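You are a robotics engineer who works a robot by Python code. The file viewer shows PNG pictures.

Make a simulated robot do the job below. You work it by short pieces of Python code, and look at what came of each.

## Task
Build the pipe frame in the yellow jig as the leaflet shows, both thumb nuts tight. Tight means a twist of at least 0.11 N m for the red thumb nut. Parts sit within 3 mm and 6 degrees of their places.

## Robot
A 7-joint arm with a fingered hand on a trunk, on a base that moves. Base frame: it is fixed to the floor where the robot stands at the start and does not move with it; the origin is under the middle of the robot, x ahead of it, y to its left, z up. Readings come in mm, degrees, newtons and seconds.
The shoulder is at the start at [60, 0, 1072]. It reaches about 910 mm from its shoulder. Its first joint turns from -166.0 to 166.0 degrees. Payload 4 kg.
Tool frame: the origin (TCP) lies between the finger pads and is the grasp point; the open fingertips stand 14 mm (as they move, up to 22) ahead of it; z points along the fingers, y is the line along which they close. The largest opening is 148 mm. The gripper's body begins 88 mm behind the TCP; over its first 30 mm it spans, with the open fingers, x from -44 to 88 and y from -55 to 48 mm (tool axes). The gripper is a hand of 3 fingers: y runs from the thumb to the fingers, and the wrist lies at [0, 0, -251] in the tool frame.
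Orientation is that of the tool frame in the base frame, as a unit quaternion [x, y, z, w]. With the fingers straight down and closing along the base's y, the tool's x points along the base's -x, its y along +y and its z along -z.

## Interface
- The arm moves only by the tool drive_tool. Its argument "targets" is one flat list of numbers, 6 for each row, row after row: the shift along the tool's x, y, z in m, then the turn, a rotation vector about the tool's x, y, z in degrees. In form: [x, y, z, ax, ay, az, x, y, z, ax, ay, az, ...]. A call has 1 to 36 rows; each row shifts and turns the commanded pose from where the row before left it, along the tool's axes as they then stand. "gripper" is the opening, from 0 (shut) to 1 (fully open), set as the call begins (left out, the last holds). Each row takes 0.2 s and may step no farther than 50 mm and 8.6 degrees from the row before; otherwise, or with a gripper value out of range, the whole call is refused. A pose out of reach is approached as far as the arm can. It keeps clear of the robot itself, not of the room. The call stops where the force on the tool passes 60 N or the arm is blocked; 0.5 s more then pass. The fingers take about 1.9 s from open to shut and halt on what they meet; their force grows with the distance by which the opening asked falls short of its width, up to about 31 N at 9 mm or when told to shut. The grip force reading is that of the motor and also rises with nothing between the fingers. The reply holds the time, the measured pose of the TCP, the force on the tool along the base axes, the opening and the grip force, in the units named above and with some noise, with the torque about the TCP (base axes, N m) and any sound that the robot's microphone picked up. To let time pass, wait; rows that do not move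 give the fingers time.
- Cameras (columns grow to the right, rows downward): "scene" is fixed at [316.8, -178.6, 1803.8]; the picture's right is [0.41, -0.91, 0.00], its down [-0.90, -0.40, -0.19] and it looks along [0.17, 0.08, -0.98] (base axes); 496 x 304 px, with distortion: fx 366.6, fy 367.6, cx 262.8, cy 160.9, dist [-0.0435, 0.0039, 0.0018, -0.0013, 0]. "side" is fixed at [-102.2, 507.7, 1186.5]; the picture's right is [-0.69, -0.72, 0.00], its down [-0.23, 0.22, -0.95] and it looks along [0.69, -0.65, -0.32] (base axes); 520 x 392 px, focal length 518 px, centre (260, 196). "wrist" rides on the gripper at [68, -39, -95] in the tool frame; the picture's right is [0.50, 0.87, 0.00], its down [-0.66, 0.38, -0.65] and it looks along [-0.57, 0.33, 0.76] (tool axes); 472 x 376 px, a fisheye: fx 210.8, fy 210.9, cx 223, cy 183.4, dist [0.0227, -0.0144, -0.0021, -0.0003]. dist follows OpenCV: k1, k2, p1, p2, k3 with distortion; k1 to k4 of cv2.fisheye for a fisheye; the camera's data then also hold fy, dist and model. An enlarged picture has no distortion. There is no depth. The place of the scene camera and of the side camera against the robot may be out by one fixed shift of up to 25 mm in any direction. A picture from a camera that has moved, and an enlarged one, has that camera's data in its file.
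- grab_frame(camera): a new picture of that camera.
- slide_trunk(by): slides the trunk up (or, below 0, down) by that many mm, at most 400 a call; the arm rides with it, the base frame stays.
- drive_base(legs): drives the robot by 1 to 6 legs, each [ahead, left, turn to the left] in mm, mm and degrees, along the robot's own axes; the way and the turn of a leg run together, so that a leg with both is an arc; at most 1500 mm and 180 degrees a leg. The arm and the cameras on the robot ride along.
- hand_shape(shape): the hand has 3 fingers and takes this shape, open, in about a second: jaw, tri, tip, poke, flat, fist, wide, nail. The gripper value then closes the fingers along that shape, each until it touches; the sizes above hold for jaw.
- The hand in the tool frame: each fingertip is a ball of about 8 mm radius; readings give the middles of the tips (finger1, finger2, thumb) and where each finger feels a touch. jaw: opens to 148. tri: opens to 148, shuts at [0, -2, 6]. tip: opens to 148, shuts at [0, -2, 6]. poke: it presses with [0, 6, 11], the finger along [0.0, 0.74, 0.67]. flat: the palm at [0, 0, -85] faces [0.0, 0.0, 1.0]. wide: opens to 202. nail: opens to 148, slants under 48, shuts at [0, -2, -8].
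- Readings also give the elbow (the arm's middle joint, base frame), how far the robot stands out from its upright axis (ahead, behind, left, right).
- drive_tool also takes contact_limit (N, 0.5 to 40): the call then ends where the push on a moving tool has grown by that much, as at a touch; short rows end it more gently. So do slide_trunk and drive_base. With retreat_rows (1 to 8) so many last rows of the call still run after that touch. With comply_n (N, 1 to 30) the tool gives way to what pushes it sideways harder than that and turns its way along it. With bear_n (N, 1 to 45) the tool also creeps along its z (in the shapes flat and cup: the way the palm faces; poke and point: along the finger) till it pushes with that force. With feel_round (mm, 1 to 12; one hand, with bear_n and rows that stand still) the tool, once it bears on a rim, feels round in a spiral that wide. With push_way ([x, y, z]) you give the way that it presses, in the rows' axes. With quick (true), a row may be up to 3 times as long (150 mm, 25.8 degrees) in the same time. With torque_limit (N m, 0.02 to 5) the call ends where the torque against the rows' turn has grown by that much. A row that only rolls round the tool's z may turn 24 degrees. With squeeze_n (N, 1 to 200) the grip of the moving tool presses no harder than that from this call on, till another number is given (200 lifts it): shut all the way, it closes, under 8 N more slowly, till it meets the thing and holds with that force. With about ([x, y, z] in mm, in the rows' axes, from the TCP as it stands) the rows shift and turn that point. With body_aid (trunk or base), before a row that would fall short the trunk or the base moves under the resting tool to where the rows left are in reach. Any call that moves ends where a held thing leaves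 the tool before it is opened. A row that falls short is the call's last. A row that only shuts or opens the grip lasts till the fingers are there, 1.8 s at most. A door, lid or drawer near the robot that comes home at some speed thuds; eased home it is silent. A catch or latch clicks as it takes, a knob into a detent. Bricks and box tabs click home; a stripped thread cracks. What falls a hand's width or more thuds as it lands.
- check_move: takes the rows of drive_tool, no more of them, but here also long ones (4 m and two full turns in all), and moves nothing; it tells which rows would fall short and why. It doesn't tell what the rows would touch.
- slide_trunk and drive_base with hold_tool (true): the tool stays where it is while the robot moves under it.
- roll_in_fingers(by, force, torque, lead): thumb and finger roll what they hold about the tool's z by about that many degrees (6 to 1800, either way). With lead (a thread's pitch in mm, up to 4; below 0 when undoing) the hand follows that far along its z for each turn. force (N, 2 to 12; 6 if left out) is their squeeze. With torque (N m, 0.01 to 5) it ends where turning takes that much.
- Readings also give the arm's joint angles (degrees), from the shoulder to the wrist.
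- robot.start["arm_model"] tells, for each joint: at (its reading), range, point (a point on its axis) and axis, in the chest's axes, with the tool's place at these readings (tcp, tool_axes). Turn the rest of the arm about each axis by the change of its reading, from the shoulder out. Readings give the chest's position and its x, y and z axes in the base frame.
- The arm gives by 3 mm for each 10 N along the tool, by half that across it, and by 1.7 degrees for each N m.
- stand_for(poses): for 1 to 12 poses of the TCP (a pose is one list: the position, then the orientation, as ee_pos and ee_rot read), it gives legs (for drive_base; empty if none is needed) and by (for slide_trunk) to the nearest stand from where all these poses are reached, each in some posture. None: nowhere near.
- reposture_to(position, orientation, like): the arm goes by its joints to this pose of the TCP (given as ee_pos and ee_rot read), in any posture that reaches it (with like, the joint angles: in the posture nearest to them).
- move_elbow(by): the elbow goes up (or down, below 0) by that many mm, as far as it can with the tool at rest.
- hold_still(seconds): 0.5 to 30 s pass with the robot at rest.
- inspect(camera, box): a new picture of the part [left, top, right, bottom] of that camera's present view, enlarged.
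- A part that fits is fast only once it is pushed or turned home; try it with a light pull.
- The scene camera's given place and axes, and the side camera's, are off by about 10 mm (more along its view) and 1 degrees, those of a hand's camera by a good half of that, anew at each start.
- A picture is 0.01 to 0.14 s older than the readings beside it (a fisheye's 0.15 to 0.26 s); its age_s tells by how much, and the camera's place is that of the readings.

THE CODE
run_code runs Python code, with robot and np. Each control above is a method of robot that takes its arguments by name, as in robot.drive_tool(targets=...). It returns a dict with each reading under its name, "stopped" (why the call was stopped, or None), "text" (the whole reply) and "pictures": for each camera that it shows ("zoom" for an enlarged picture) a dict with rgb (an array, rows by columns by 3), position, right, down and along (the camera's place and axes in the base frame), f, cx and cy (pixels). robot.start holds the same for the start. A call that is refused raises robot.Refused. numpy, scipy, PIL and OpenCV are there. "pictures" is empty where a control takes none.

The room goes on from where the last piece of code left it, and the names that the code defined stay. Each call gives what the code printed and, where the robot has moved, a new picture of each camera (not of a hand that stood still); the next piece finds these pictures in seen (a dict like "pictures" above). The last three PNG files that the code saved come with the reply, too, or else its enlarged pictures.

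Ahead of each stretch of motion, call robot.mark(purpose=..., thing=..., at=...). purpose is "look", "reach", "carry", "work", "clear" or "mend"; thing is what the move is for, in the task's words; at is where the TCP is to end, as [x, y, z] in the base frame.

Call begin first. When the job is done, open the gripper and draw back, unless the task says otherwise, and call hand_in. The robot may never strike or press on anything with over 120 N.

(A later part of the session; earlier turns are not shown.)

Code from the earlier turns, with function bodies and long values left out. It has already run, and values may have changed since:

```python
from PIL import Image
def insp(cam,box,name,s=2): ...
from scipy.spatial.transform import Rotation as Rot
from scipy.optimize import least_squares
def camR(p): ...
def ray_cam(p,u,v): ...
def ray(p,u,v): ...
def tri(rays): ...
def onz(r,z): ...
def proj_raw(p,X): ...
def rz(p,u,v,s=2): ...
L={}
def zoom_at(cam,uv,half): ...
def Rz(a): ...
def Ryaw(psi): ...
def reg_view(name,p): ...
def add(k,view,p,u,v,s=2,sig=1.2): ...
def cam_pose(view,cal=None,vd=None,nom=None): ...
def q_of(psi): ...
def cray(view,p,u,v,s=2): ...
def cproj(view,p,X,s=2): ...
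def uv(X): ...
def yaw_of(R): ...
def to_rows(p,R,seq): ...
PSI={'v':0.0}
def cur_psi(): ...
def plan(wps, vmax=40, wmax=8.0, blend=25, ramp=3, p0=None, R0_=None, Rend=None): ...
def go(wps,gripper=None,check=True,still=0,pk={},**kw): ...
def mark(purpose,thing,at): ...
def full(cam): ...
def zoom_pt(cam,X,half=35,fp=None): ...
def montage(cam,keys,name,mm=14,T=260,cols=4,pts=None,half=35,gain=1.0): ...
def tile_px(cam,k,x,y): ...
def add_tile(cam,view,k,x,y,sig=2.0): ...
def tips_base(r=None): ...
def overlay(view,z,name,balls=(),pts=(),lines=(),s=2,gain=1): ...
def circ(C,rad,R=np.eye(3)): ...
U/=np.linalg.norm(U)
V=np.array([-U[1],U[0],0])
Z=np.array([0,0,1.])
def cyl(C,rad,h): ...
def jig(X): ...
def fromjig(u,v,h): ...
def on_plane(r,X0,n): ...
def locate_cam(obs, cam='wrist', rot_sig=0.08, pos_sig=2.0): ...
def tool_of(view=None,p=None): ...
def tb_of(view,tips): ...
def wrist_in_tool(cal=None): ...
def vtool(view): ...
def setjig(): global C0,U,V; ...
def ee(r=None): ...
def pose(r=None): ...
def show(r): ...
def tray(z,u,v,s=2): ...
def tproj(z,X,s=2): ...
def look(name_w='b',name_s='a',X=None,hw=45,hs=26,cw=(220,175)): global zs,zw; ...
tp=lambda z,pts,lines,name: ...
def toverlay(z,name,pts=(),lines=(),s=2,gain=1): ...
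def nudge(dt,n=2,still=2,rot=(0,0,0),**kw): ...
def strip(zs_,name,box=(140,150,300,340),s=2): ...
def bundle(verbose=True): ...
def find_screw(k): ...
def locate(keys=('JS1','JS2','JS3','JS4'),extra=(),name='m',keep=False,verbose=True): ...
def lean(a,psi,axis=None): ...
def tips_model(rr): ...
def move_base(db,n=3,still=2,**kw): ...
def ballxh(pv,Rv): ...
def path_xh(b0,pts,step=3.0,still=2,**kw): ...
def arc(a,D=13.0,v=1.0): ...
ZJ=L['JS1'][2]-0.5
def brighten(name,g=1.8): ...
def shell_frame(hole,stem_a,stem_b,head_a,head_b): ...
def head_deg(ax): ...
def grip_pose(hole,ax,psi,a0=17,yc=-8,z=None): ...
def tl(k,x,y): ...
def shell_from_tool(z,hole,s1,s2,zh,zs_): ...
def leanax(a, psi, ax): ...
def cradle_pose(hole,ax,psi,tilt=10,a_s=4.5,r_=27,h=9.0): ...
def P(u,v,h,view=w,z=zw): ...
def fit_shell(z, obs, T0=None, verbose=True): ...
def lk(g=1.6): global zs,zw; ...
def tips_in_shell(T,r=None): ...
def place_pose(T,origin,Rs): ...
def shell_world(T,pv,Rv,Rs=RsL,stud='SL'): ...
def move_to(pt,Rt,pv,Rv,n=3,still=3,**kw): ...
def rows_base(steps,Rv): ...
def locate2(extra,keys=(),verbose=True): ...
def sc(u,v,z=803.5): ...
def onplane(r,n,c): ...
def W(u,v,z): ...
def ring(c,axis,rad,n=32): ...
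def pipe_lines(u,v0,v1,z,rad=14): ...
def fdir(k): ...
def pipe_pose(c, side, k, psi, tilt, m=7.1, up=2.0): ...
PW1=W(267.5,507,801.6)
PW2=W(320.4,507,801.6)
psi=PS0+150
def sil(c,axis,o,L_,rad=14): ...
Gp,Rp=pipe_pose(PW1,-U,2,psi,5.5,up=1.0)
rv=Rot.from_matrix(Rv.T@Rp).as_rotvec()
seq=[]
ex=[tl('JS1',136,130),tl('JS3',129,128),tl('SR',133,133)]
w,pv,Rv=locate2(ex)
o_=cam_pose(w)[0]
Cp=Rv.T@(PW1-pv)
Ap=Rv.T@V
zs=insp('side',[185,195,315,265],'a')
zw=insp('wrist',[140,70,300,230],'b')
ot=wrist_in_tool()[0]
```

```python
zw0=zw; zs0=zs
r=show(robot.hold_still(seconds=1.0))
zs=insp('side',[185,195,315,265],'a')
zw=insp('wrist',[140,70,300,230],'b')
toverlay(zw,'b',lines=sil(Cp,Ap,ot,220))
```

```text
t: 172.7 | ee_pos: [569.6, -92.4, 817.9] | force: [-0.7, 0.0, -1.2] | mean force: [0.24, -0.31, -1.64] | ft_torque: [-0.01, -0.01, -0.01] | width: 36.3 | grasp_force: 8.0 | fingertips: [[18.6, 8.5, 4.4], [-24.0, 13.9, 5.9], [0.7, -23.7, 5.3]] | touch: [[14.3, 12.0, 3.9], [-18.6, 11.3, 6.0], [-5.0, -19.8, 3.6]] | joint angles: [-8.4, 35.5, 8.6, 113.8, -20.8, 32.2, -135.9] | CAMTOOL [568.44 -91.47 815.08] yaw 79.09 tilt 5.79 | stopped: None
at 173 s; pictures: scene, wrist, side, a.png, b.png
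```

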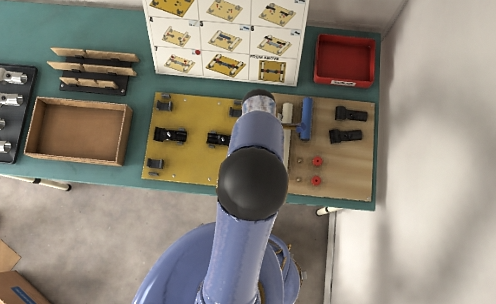

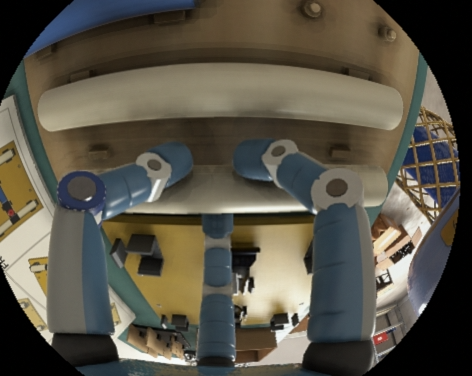

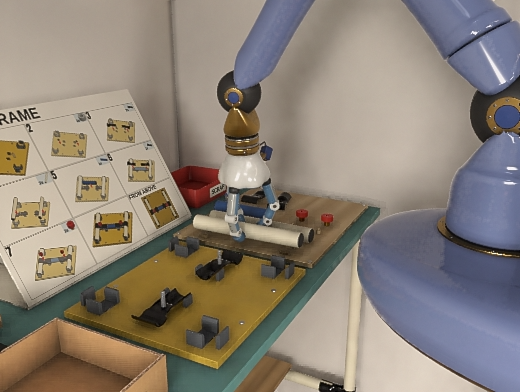

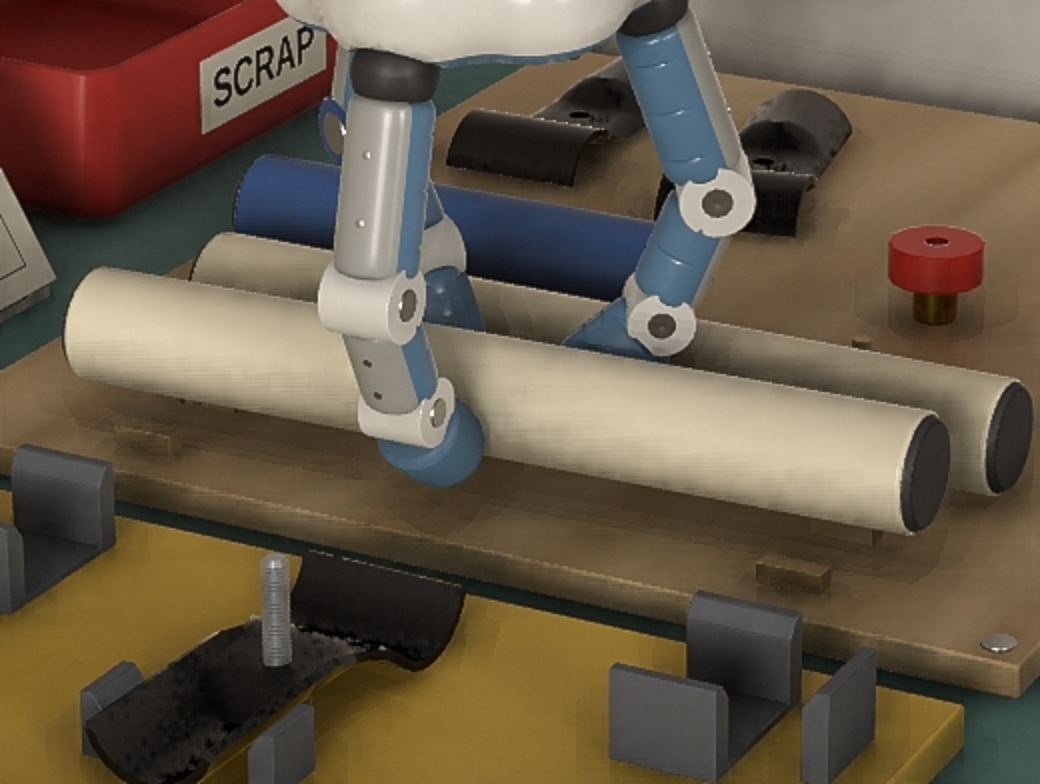

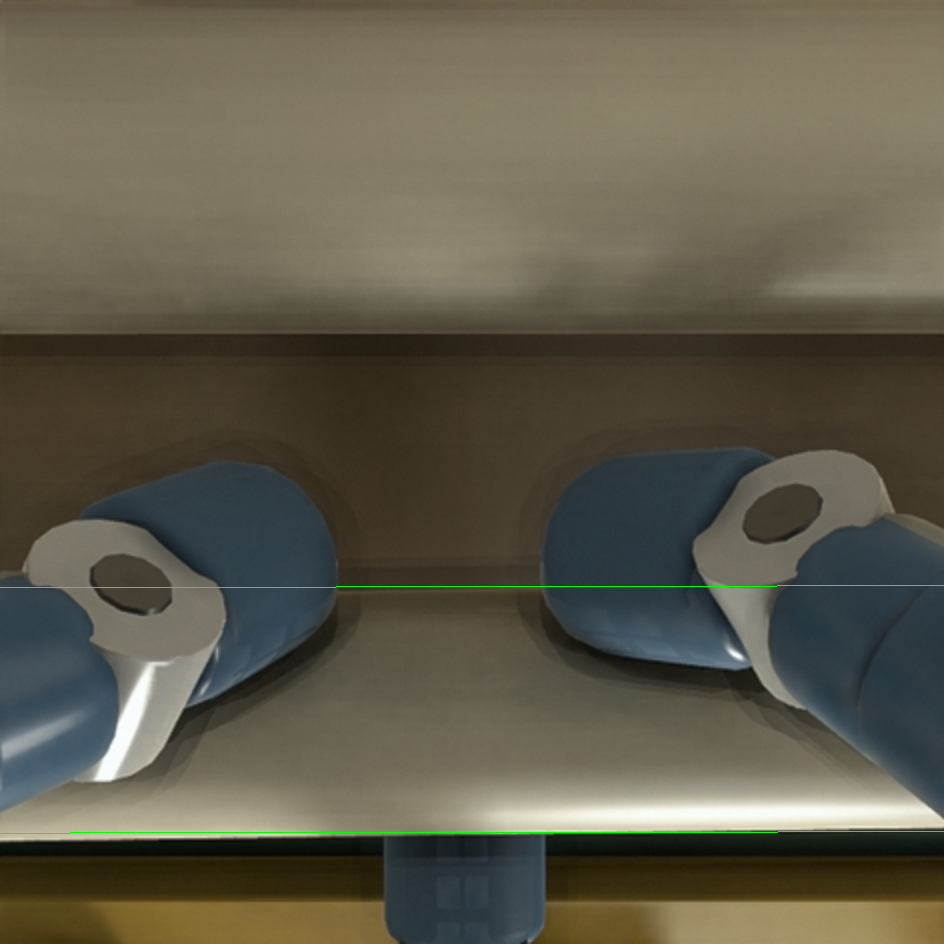

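```python
UC=(uv(L['SL'])[0]+uv(L['SR'])[0])/2; VC=491.6
PL=W(UC-105.5,VC,ZJ+16.4); PR=W(UC+105.5,VC,ZJ+16.4)
Rt=Ryaw(psi); ph=PL+[0,0,29]-Rt@Cp
p,_=pose(); PSI['v']=79.1
mark('carry','white pipe',ph)
r=go([(np.r_[p[:2]-4*U[:2],851],psi),(np.r_[ph[:2]+4*U[:2],851],psi),(ph,psi)],still=3,pk=dict(vmax=28,blend=16,ramp=4))
zs=insp('side',[65,270,245,375],'a')
w,pv,Rv=locate()
zw=insp('wrist',[140,70,300,230],'b')
toverlay(zw,'b',lines=sil(Cp,Ap,ot,220))
fp=full('wrist'); Image.fromarray(fp['rgb']).resize((944,752),Image.BICUBIC).save('c.png')
```

```text
18 rows
t: 176.5 | ee_pos: [459.4, 184.2, 842.7] | force: [-0.7, 0.2, -1.0] | mean force: [0.2, -0.02, -1.76] | ft_torque: [0.01, -0.03, 0.0] | width: 35.8 | grasp_force: 7.7 | fingertips: [[18.6, 9.1, 3.5], [-24.0, 13.9, 5.9], [-0.6, -22.1, 4.3]] | touch: [[12.3, 12.4, 4.6], [-18.8, 12.0, 5.7], [-3.8, -18.7, 4.0]] | joint angles: [-38.0, 39.2, 16.1, 101.3, -15.4, 41.7, -107.1] | CAMTOOL [458.25 183.01 839.25] yaw 79.31 tilt 0.13 | stopped: None
w40 ['JS1', 'JS3'] d [-0.7  -0.39  0.58 -0.   -0.06 -0.03] cost 0.5 tool [457.44 182.59 839.82] yaw 79.33
at 177 s; pictures: scene, wrist, side, a.png, b.png, c.png
```

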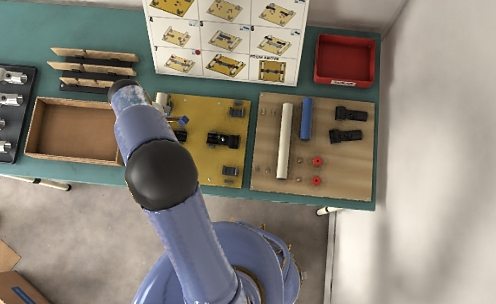

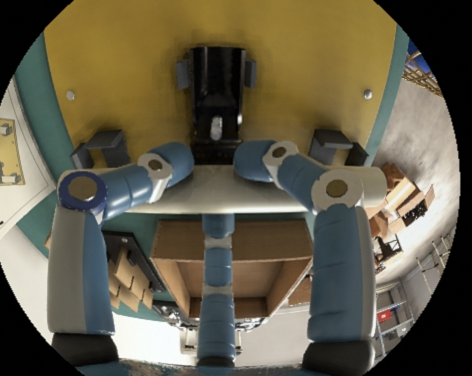

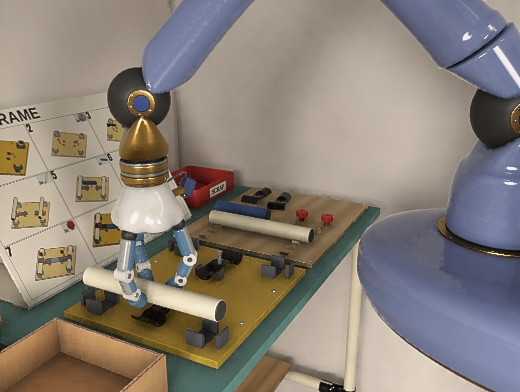

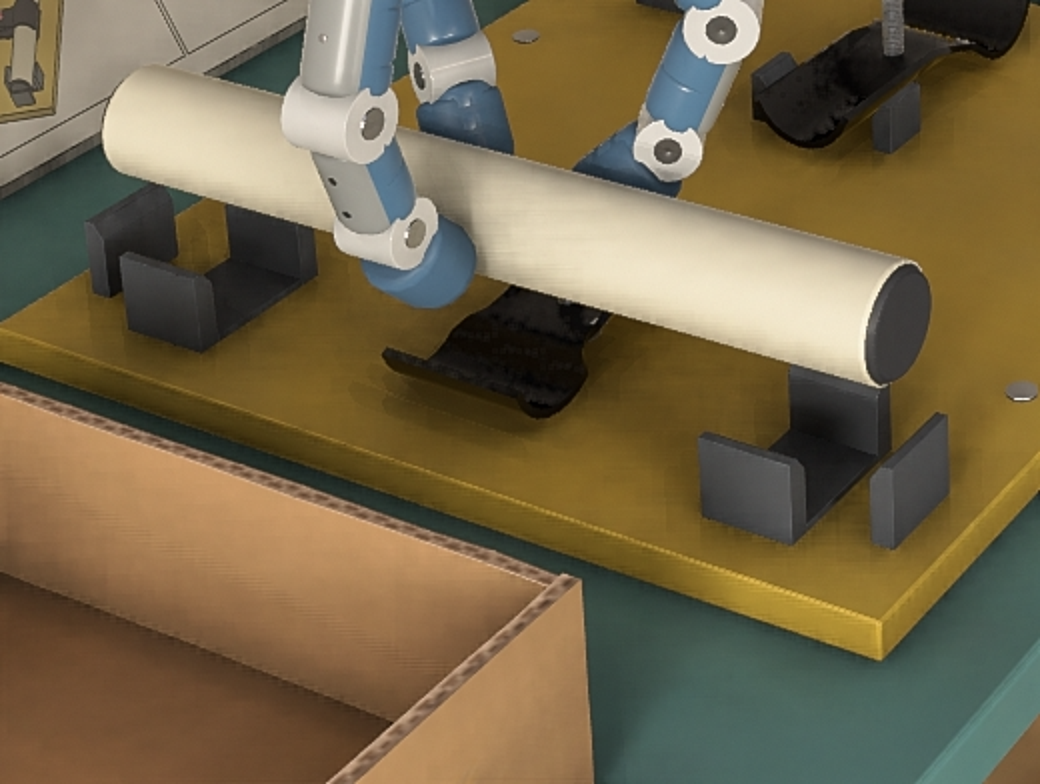

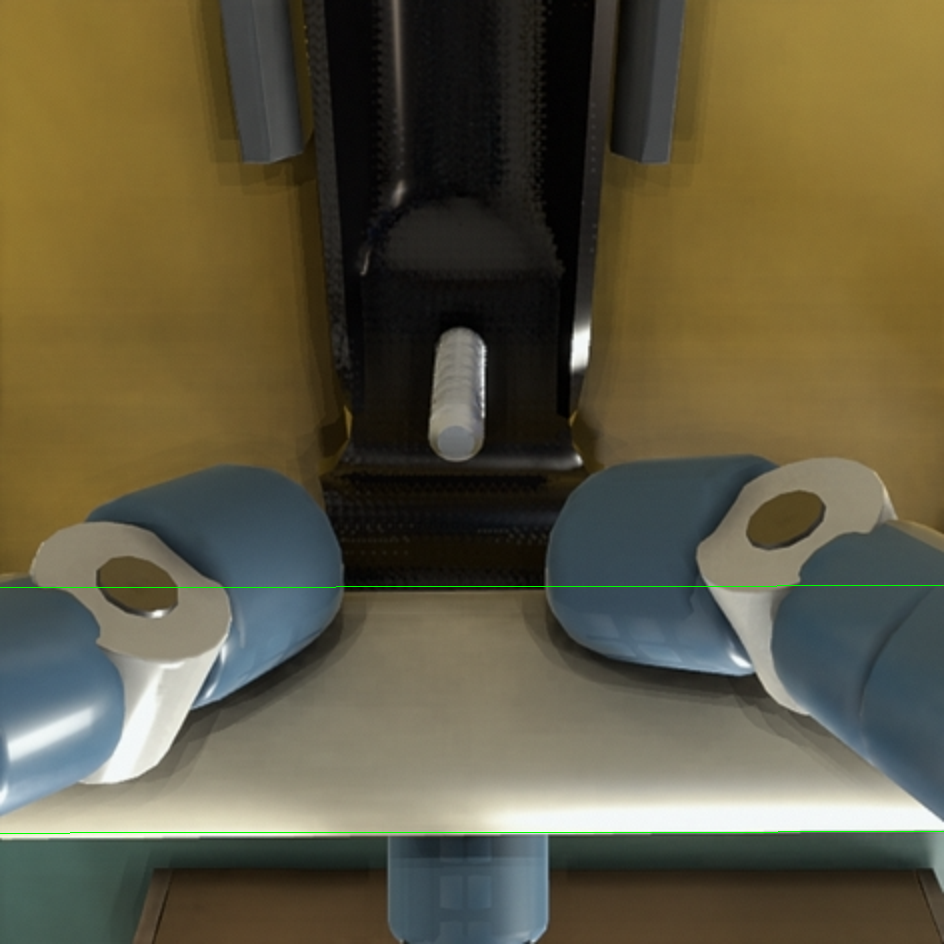

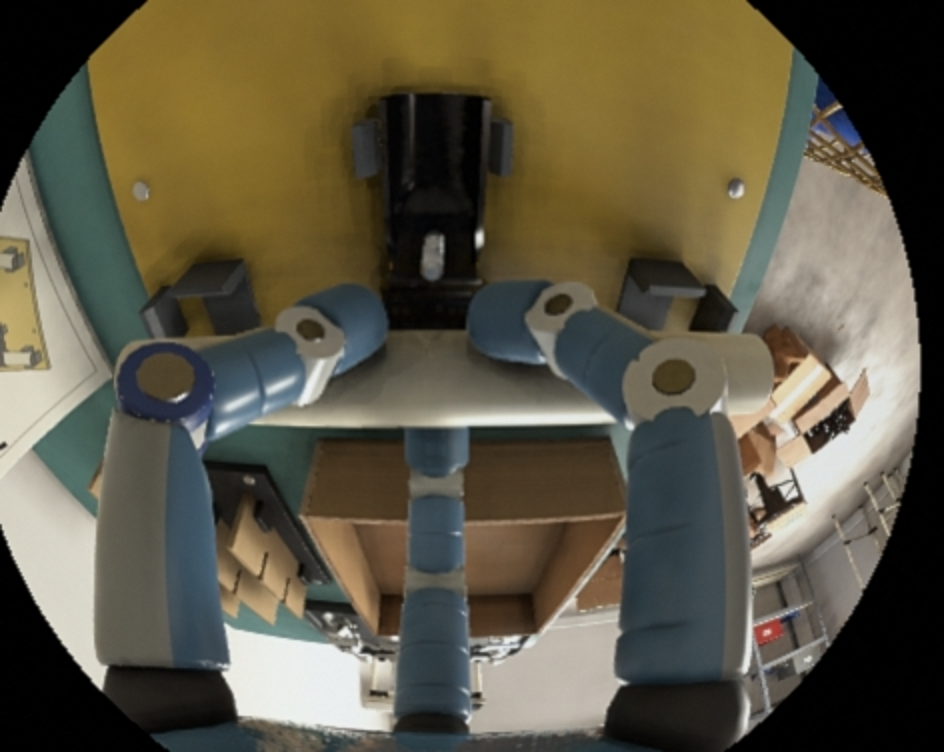

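```python
from scipy.ndimage import map_coordinates, gaussian_filter
def edge_pts(view,z,c,a,L_,srch=5,ts=None,minc=6):
    o=cray(view,z,10,10)[0]; im=gaussian_filter(z['rgb'].astype(float),(0.7,0.7,0)); H_,W_=im.shape[:2]; out=[]
    d=(c-o)-((c-o)@a)*a; D=np.linalg.norm(d); d/=D; n=np.cross(a,d); s=14/D
    for sg in (1,-1):
        q=14*(sg*n*np.sqrt(1-s*s)-d*s)
        for t in (ts if ts is not None else np.linspace(-L_/2+6,L_/2-6,60)):
            X=c+q+a*t
            if (X-z['position'])@z['along']<20: continue
            p0=np.array(cproj(view,z,X,1)); p1=np.array(cproj(view,z,X+a,1)); tn=(p1-p0)/np.linalg.norm(p1-p0); nn=np.array([-tn[1],tn[0]])
            if not(srch+2<p0[0]<W_-srch-2 and srch+2<p0[1]<H_-srch-2): continue
            k=np.arange(-srch,srch+.01,.25); pp=p0[None]+k[:,None]*nn-0.5
            pr=np.stack([map_coordinates(im[...,ch],[pp[:,1],pp[:,0]],order=1) for ch in range(3)],1)
            g=np.linalg.norm(pr[4:]-pr[:-4],axis=1); i=g.argmax()
            if g[i]<minc or i in(0,len(g)-1): continue
            e=p0+k[i+2]*nn; out.append((cray(view,z,e[0],e[1],s=1),z['f'],e*2))
    return out
def fit_pipe(views,c,a,L_,ends=(),srch=(6,3),verbose=True):
    c=np.array(c,float);a=np.array(a,float)
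    for sr in srch:
        E=[e for v_,z in views for e in edge_pts(v_,z,c,a,L_,sr)]
        e1=np.cross(a,Z);e1/=np.linalg.norm(e1);e2=np.cross(e1,a)
        def mod(x):
            aa=a+x[3]/100*e1+x[4]/100*e2; return c+x[0]*e1+x[1]*e2+x[2]*a,aa/np.linalg.norm(aa)
        def res(x):
            cc,aa=mod(x); r=[]
            for (o,d),f,_ in E:
                n=np.cross(d,aa); r.append(abs((cc-o)@n)/np.linalg.norm(n)-14)
            for (o,d),sg in ends:
                X=cc+sg*aa*L_/2-o; r+=list(np.cross(X,d/np.linalg.norm(d)))
            return np.r_[r,x*0.02]
        s=least_squares(res,np.zeros(5),loss='cauchy',f_scale=0.25); c,a=mod(s.x)
    if verbose:
        rr=s.fun[:len(E)]; print('n',len(E),'inl',(abs(rr)<.4).sum(),'centre',uv(c),'axis u,v,z',np.array([a@U,a@V,a[2]])*57.3)
    return c,a
zwL=insp('wrist',[60,130,200,250],'b'); zwR=insp('wrist',[260,130,400,250],'c')
c0=pv+Rv@Cp; a0=Rv@Ap; print(uv(c0))
c,a=fit_pipe([('side',zs),(w,zw),(w,zwR)],c0,a0,220,ends=[(cray('side',zs,902,325),-1)])
oS=cray('side',zs,10,10)[0]
overlay('side',zs,'a',lines=sil(c,a,oS,220)+[ring(c-a*110,a,12.5),ring(c+a*110,a,12.5)])
overlay(w,zwR,'c',lines=sil(c,a,cam_pose(w)[0],220)+[ring(c-a*108,a,14)])
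print(uv(PL))
```

```text
[-30.86 490.9  835.64]
n 171 inl 159 centre [-31.37 490.63 835.58] axis u,v,z [-0.63 57.3   0.  ]
[-33.75 491.6  806.2 ]
at 177 s; pictures: b.png, a.png, c.png
```

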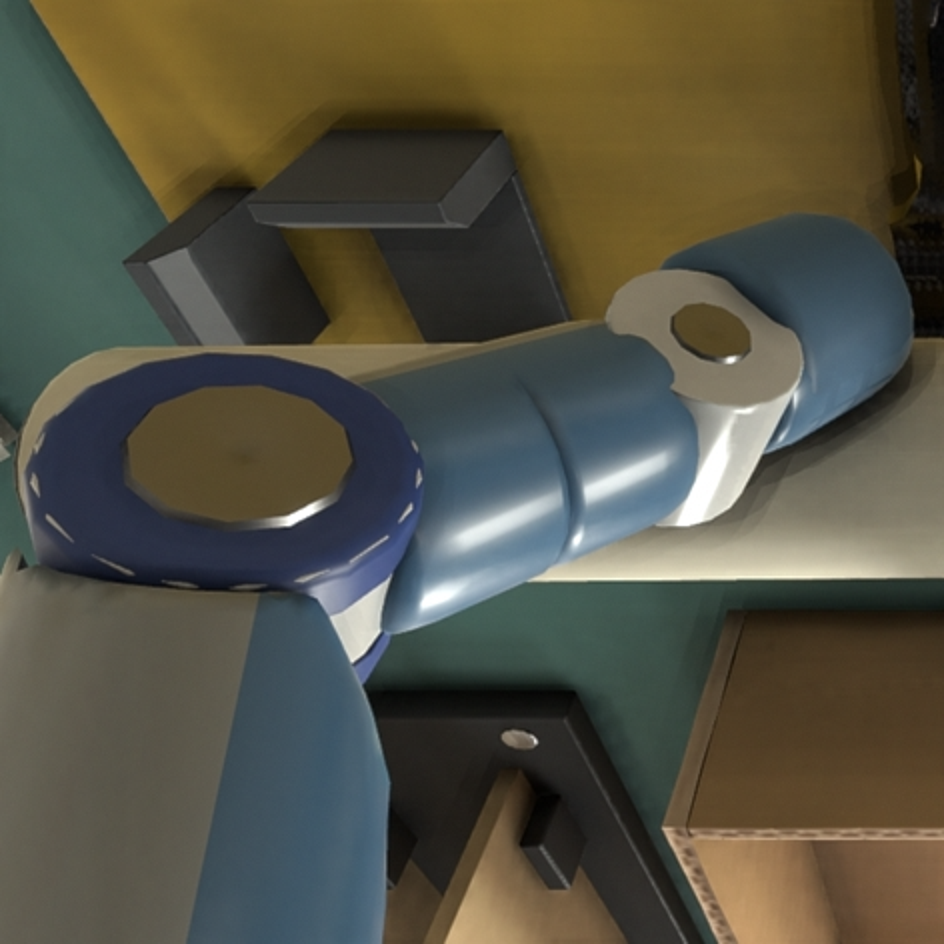

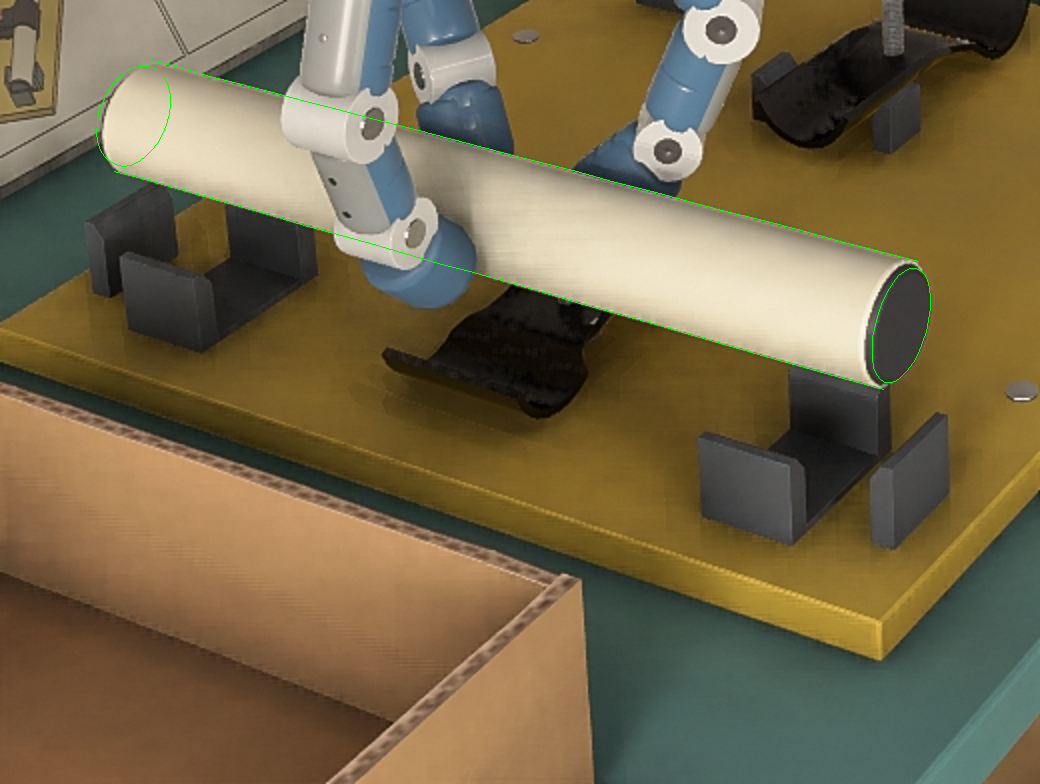

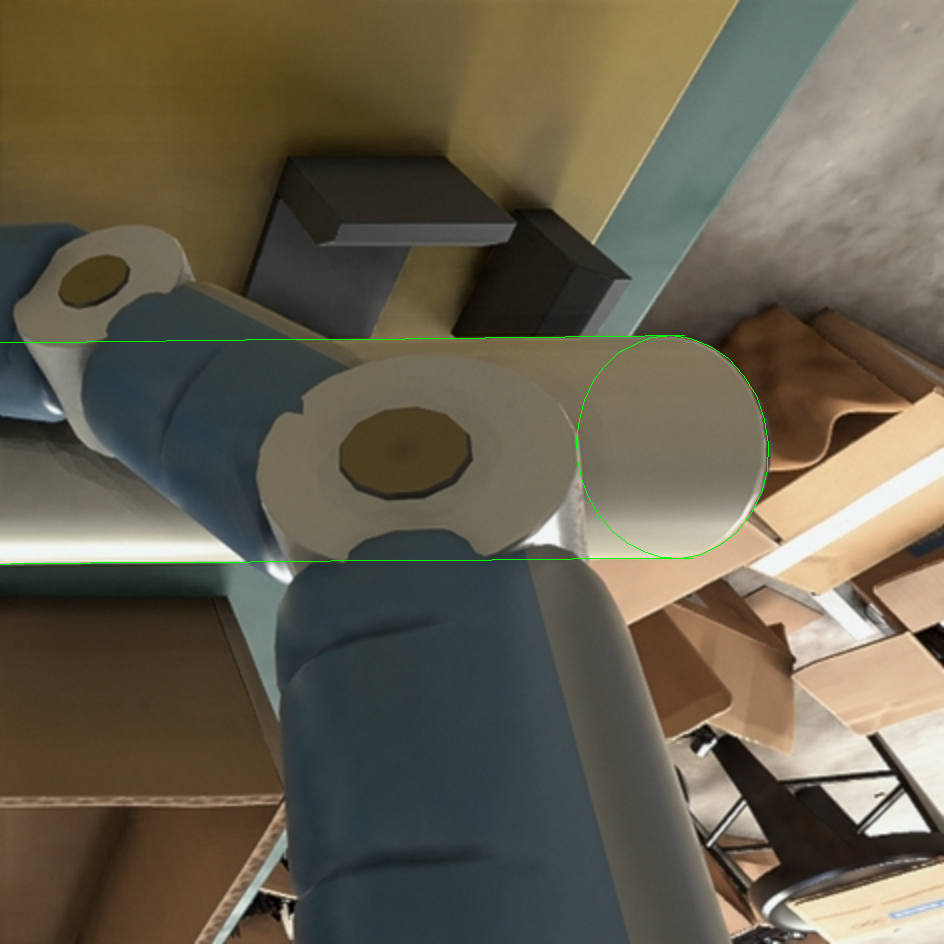

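```python
def J(view,z,u,v,h=0): 
    q=uv(onz(cray(view,z,u,v),ZJ+h)); return np.round([q[0]-UC,q[1]-VC],1)
for n_,(u_,v_) in dict(cr_out_a=(702,515),cr_out_b=(792,543),cr_in_b=(890,450),st_a=(873,541),st_b=(891,548),st_c=(948,497),fst_a=(93,291),fst_b=(108,296),fst_c=(177,256),fcr_a=(128,328),fcr_b=(202,351),fcr_c=(317,273)).items(): print(n_,J('side',zs,u_,v_))
print('wrist R cradle',J(w,zwR,288,157),J(w,zwR,445,156),'stop',J(w,zwR,513,210),J(w,zwR,551,210))
print('wrist L cradle',J(w,zwL,500,130),J(w,zwL,331,129),'stop',J(w,zwL,252,188),J(w,zwL,214,188))
for Lh in (107,108,109):
    overlay(w,zwL,'b',lines=[ring(c+a*106,a,14)])
```

```text
cr_out_a [-125.2  -72.4]
cr_out_b [-124.9  -95.7]
cr_in_b [-84.8 -96.2]
st_a [-116.3 -111. ]
st_b [-116.7 -115.8]
st_c [ -94.7 -117.3]
fst_a [-115.6  118.3]
fst_b [-115.7  113.1]
fst_c [-93.1 111.9]
fcr_a [-124.7   97.6]
fcr_b [-124.4   73.9]
fcr_c [-83.3  74.2]
wrist R cradle [-84.5 -72.6] [-84.4 -96.2] stop [ -93.4 -110.7] [ -93.4 -116.6]
wrist L cradle [-84.   73.7] [-83.8  96.9] stop [-92.8 112.4] [-92.8 117.8]
at 177 s; pictures: b.png
```

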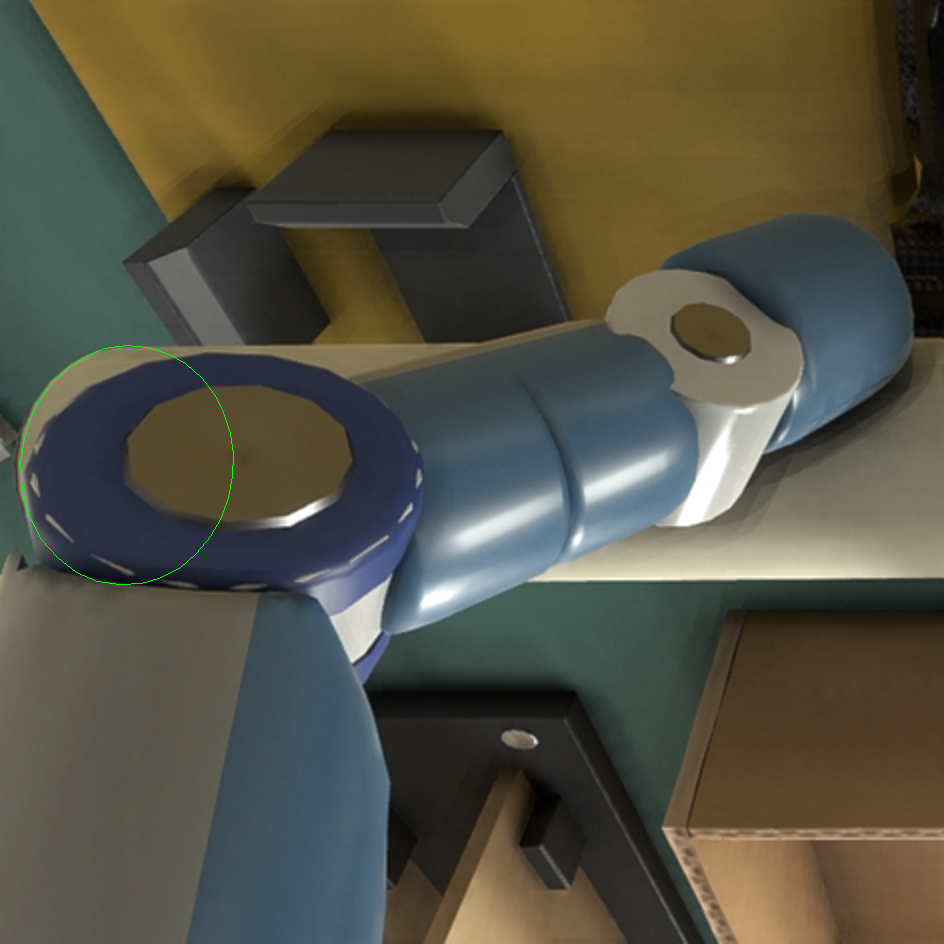

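```python
def lower_to(cur_c,cur_a,tgt_c,tgt_a,pv,Rv,prof,**kw):
    dR=Rot.from_rotvec(np.cross(cur_a,tgt_a)); seq=[]
    for t,dz in prof:
        Rt=Rot.from_rotvec(dR.as_rotvec()*t).as_matrix(); cc=cur_c+(tgt_c-cur_c)*t; cc[2]=cur_c[2]+(tgt_c[2]-cur_c[2])*dz
        seq.append((cc+Rt@(pv-cur_c),Rt@Rv))
    return show(robot.drive_tool(targets=[float(x) for x in to_rows(pv,Rv,seq)+[0]*12],**kw))
cc=c-0.75*a; PL=W(-32.8,492.4,ZJ+16.4); aJ=V+0.0035*U; aJ/=np.linalg.norm(aJ)
mark('carry','white pipe',pv+PL-cc)
prof=[(.5,.04),(1,.12),(1,.25),(1,.4),(1,.55),(1,.7),(1,.82),(1,.91),(1,.97),(1,1)]
r=lower_to(cc,a,PL+[0,0,0.3],aJ,pv,Rv,prof,contact_limit=2.5)
zs=insp('side',[65,270,245,375],'a')
w,pv2,Rv2=locate()
zw=insp('wrist',[140,70,300,230],'b')
zwR=insp('wrist',[260,130,400,250],'c')
c2,a2=fit_pipe([('side',zs),(w,zw),(w,zwR)],pv2+Rv2@Rv.T@(cc-pv),Rv2@Rv.T@a,218)
```

```text
t: 179.0 | ee_pos: [460.2, 186.5, 815.1] | force: [0.2, -0.3, -1.2] | ft_torque: [-0.05, 0.01, 0.02] | width: 35.8 | grasp_force: 8.0 | fingertips: [[18.6, 9.1, 3.5], [-22.6, 15.1, 5.5], [-0.6, -22.1, 4.3]] | touch: [[14.0, 11.9, 5.0], [-18.7, 12.2, 6.7], [-5.1, -19.8, 3.3]] | joint angles: [-38.9, 42.6, 15.1, 100.5, -16.5, 39.1, -105.5] | stopped in row 10: the force on the tool changed by as much as was asked; the commanded pose now lies on the row's line, as far along as the tool got | CAMTOOL [459.89 187.27 814.73] yaw 78.43 tilt 0.06 | stopped: stopped in row 10: the force on the tool changed by as much as was asked; the commanded pose now lies on the row's line, as far along as the tool got
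w41 ['JS1', 'JS3'] d [-0.28 -1.98 -0.3  -0.04 -0.08  0.04] cost 1.6 tool [459.47 185.18 814.37] yaw 78.51
n 163 inl 146 centre [-33.21 492.76 809.95] axis u,v,z [-0.04 57.3   0.46]
at 179 s; pictures: scene, wrist, side, a.png, b.png, c.png
```

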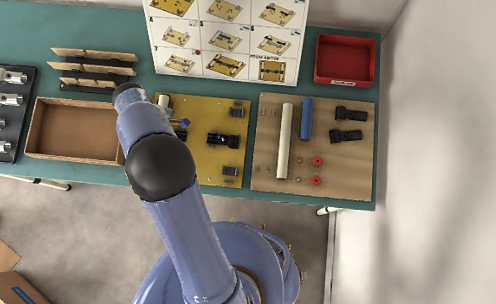

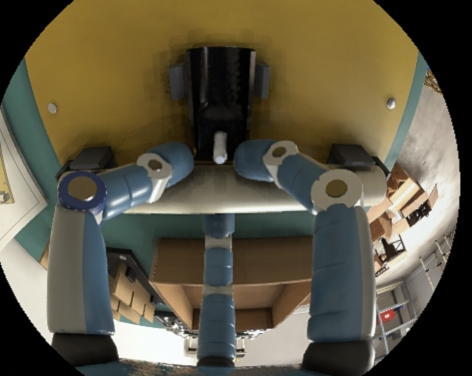

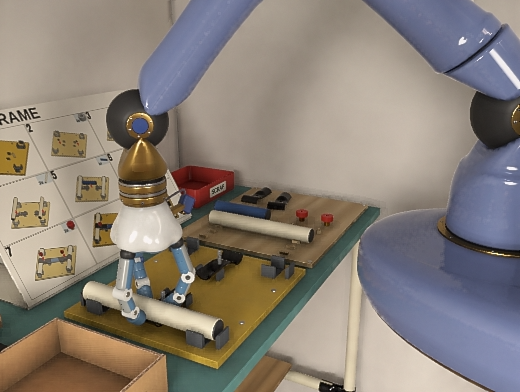

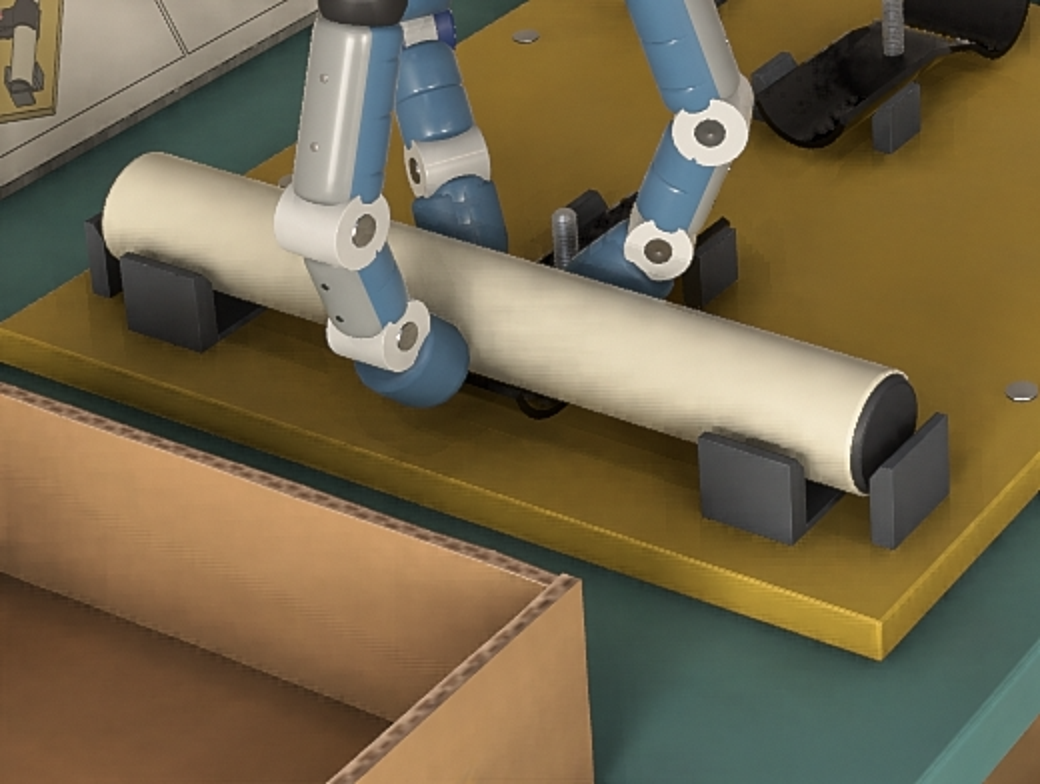

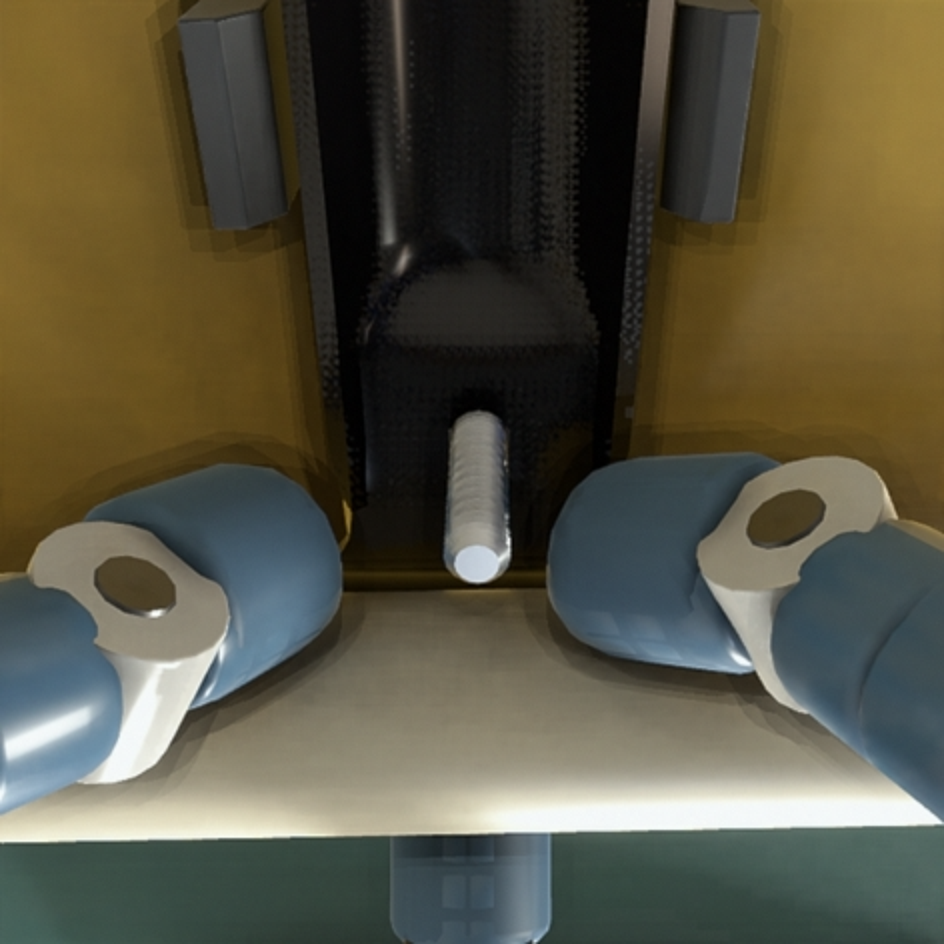

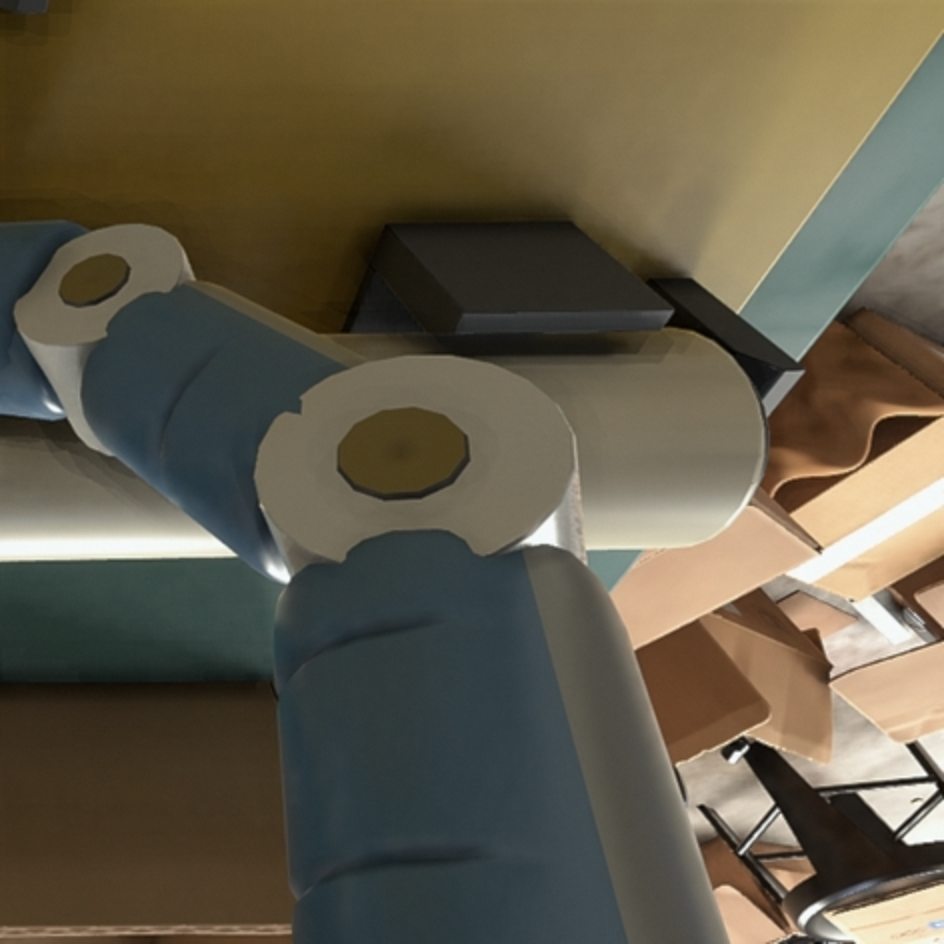

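```python
r=show(robot.drive_tool(targets=rows_base([[0,0,-1.0],[0,0,-0.8],[0,0,-0.6]],Rv2),contact_limit=4))
mark('clear','white pipe',pv2+[0,0,40])
r=show(robot.drive_tool(targets=[0.0]*12,gripper=52/148))
zs=insp('side',[65,270,245,375],'a')
w,pv2,Rv2=locate()
zw=insp('wrist',[140,70,300,230],'b')
zwR=insp('wrist',[260,130,400,250],'c')
c2,a2=fit_pipe([('side',zs),(w,zw),(w,zwR)],PL,aJ,218)
```

```text
t: 180.1 | ee_pos: [460.4, 185.6, 813.8] | force: [-0.9, 0.4, 1.8] | ft_torque: [-0.06, 0.01, 0.01] | width: 36.9 | grasp_force: 8.2 | fingertips: [[18.0, 7.5, 3.1], [-23.8, 14.0, 5.8], [-0.6, -22.1, 4.3]] | touch: [[14.2, 10.4, 6.4], [-18.9, 10.9, 6.3], [-5.2, -18.9, 3.3]] | joint angles: [-38.8, 42.8, 15.1, 100.6, -16.5, 39.0, -105.5] | CAMTOOL [460.2  185.7  811.74] yaw 78.46 tilt 0.20 | stopped: None
t: 181.7 | ee_pos: [460.9, 185.2, 812.6] | force: [-0.2, -0.5, 0.0] | mean force: [-0.04, -0.15, 1.61] | ft_torque: [0.0, 0.0, 0.01] | width: 52.5 | grasp_force: 0.1 | fingertips: [[30.3, 17.2, 6.6], [-29.4, 16.3, 6.7], [0.3, -33.6, 5.4]] | joint angles: [-38.9, 42.9, 15.0, 100.7, -16.6, 38.7, -105.4] | CAMTOOL [459.42 186.77 811.55] yaw 78.46 tilt 0.12 | stopped: None
w42 ['JS1', 'JS3'] d [-0.11 -2.1  -0.05 -0.04 -0.05  0.02] cost 1.5 tool [459.22 184.59 811.45] yaw 78.51
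n 166 inl 151 centre [-33.15 492.4  805.65] axis u,v,z [ 0.65 57.3  -0.05]
at 182 s; pictures: scene, wrist, side, a.png, b.png, c.png
```

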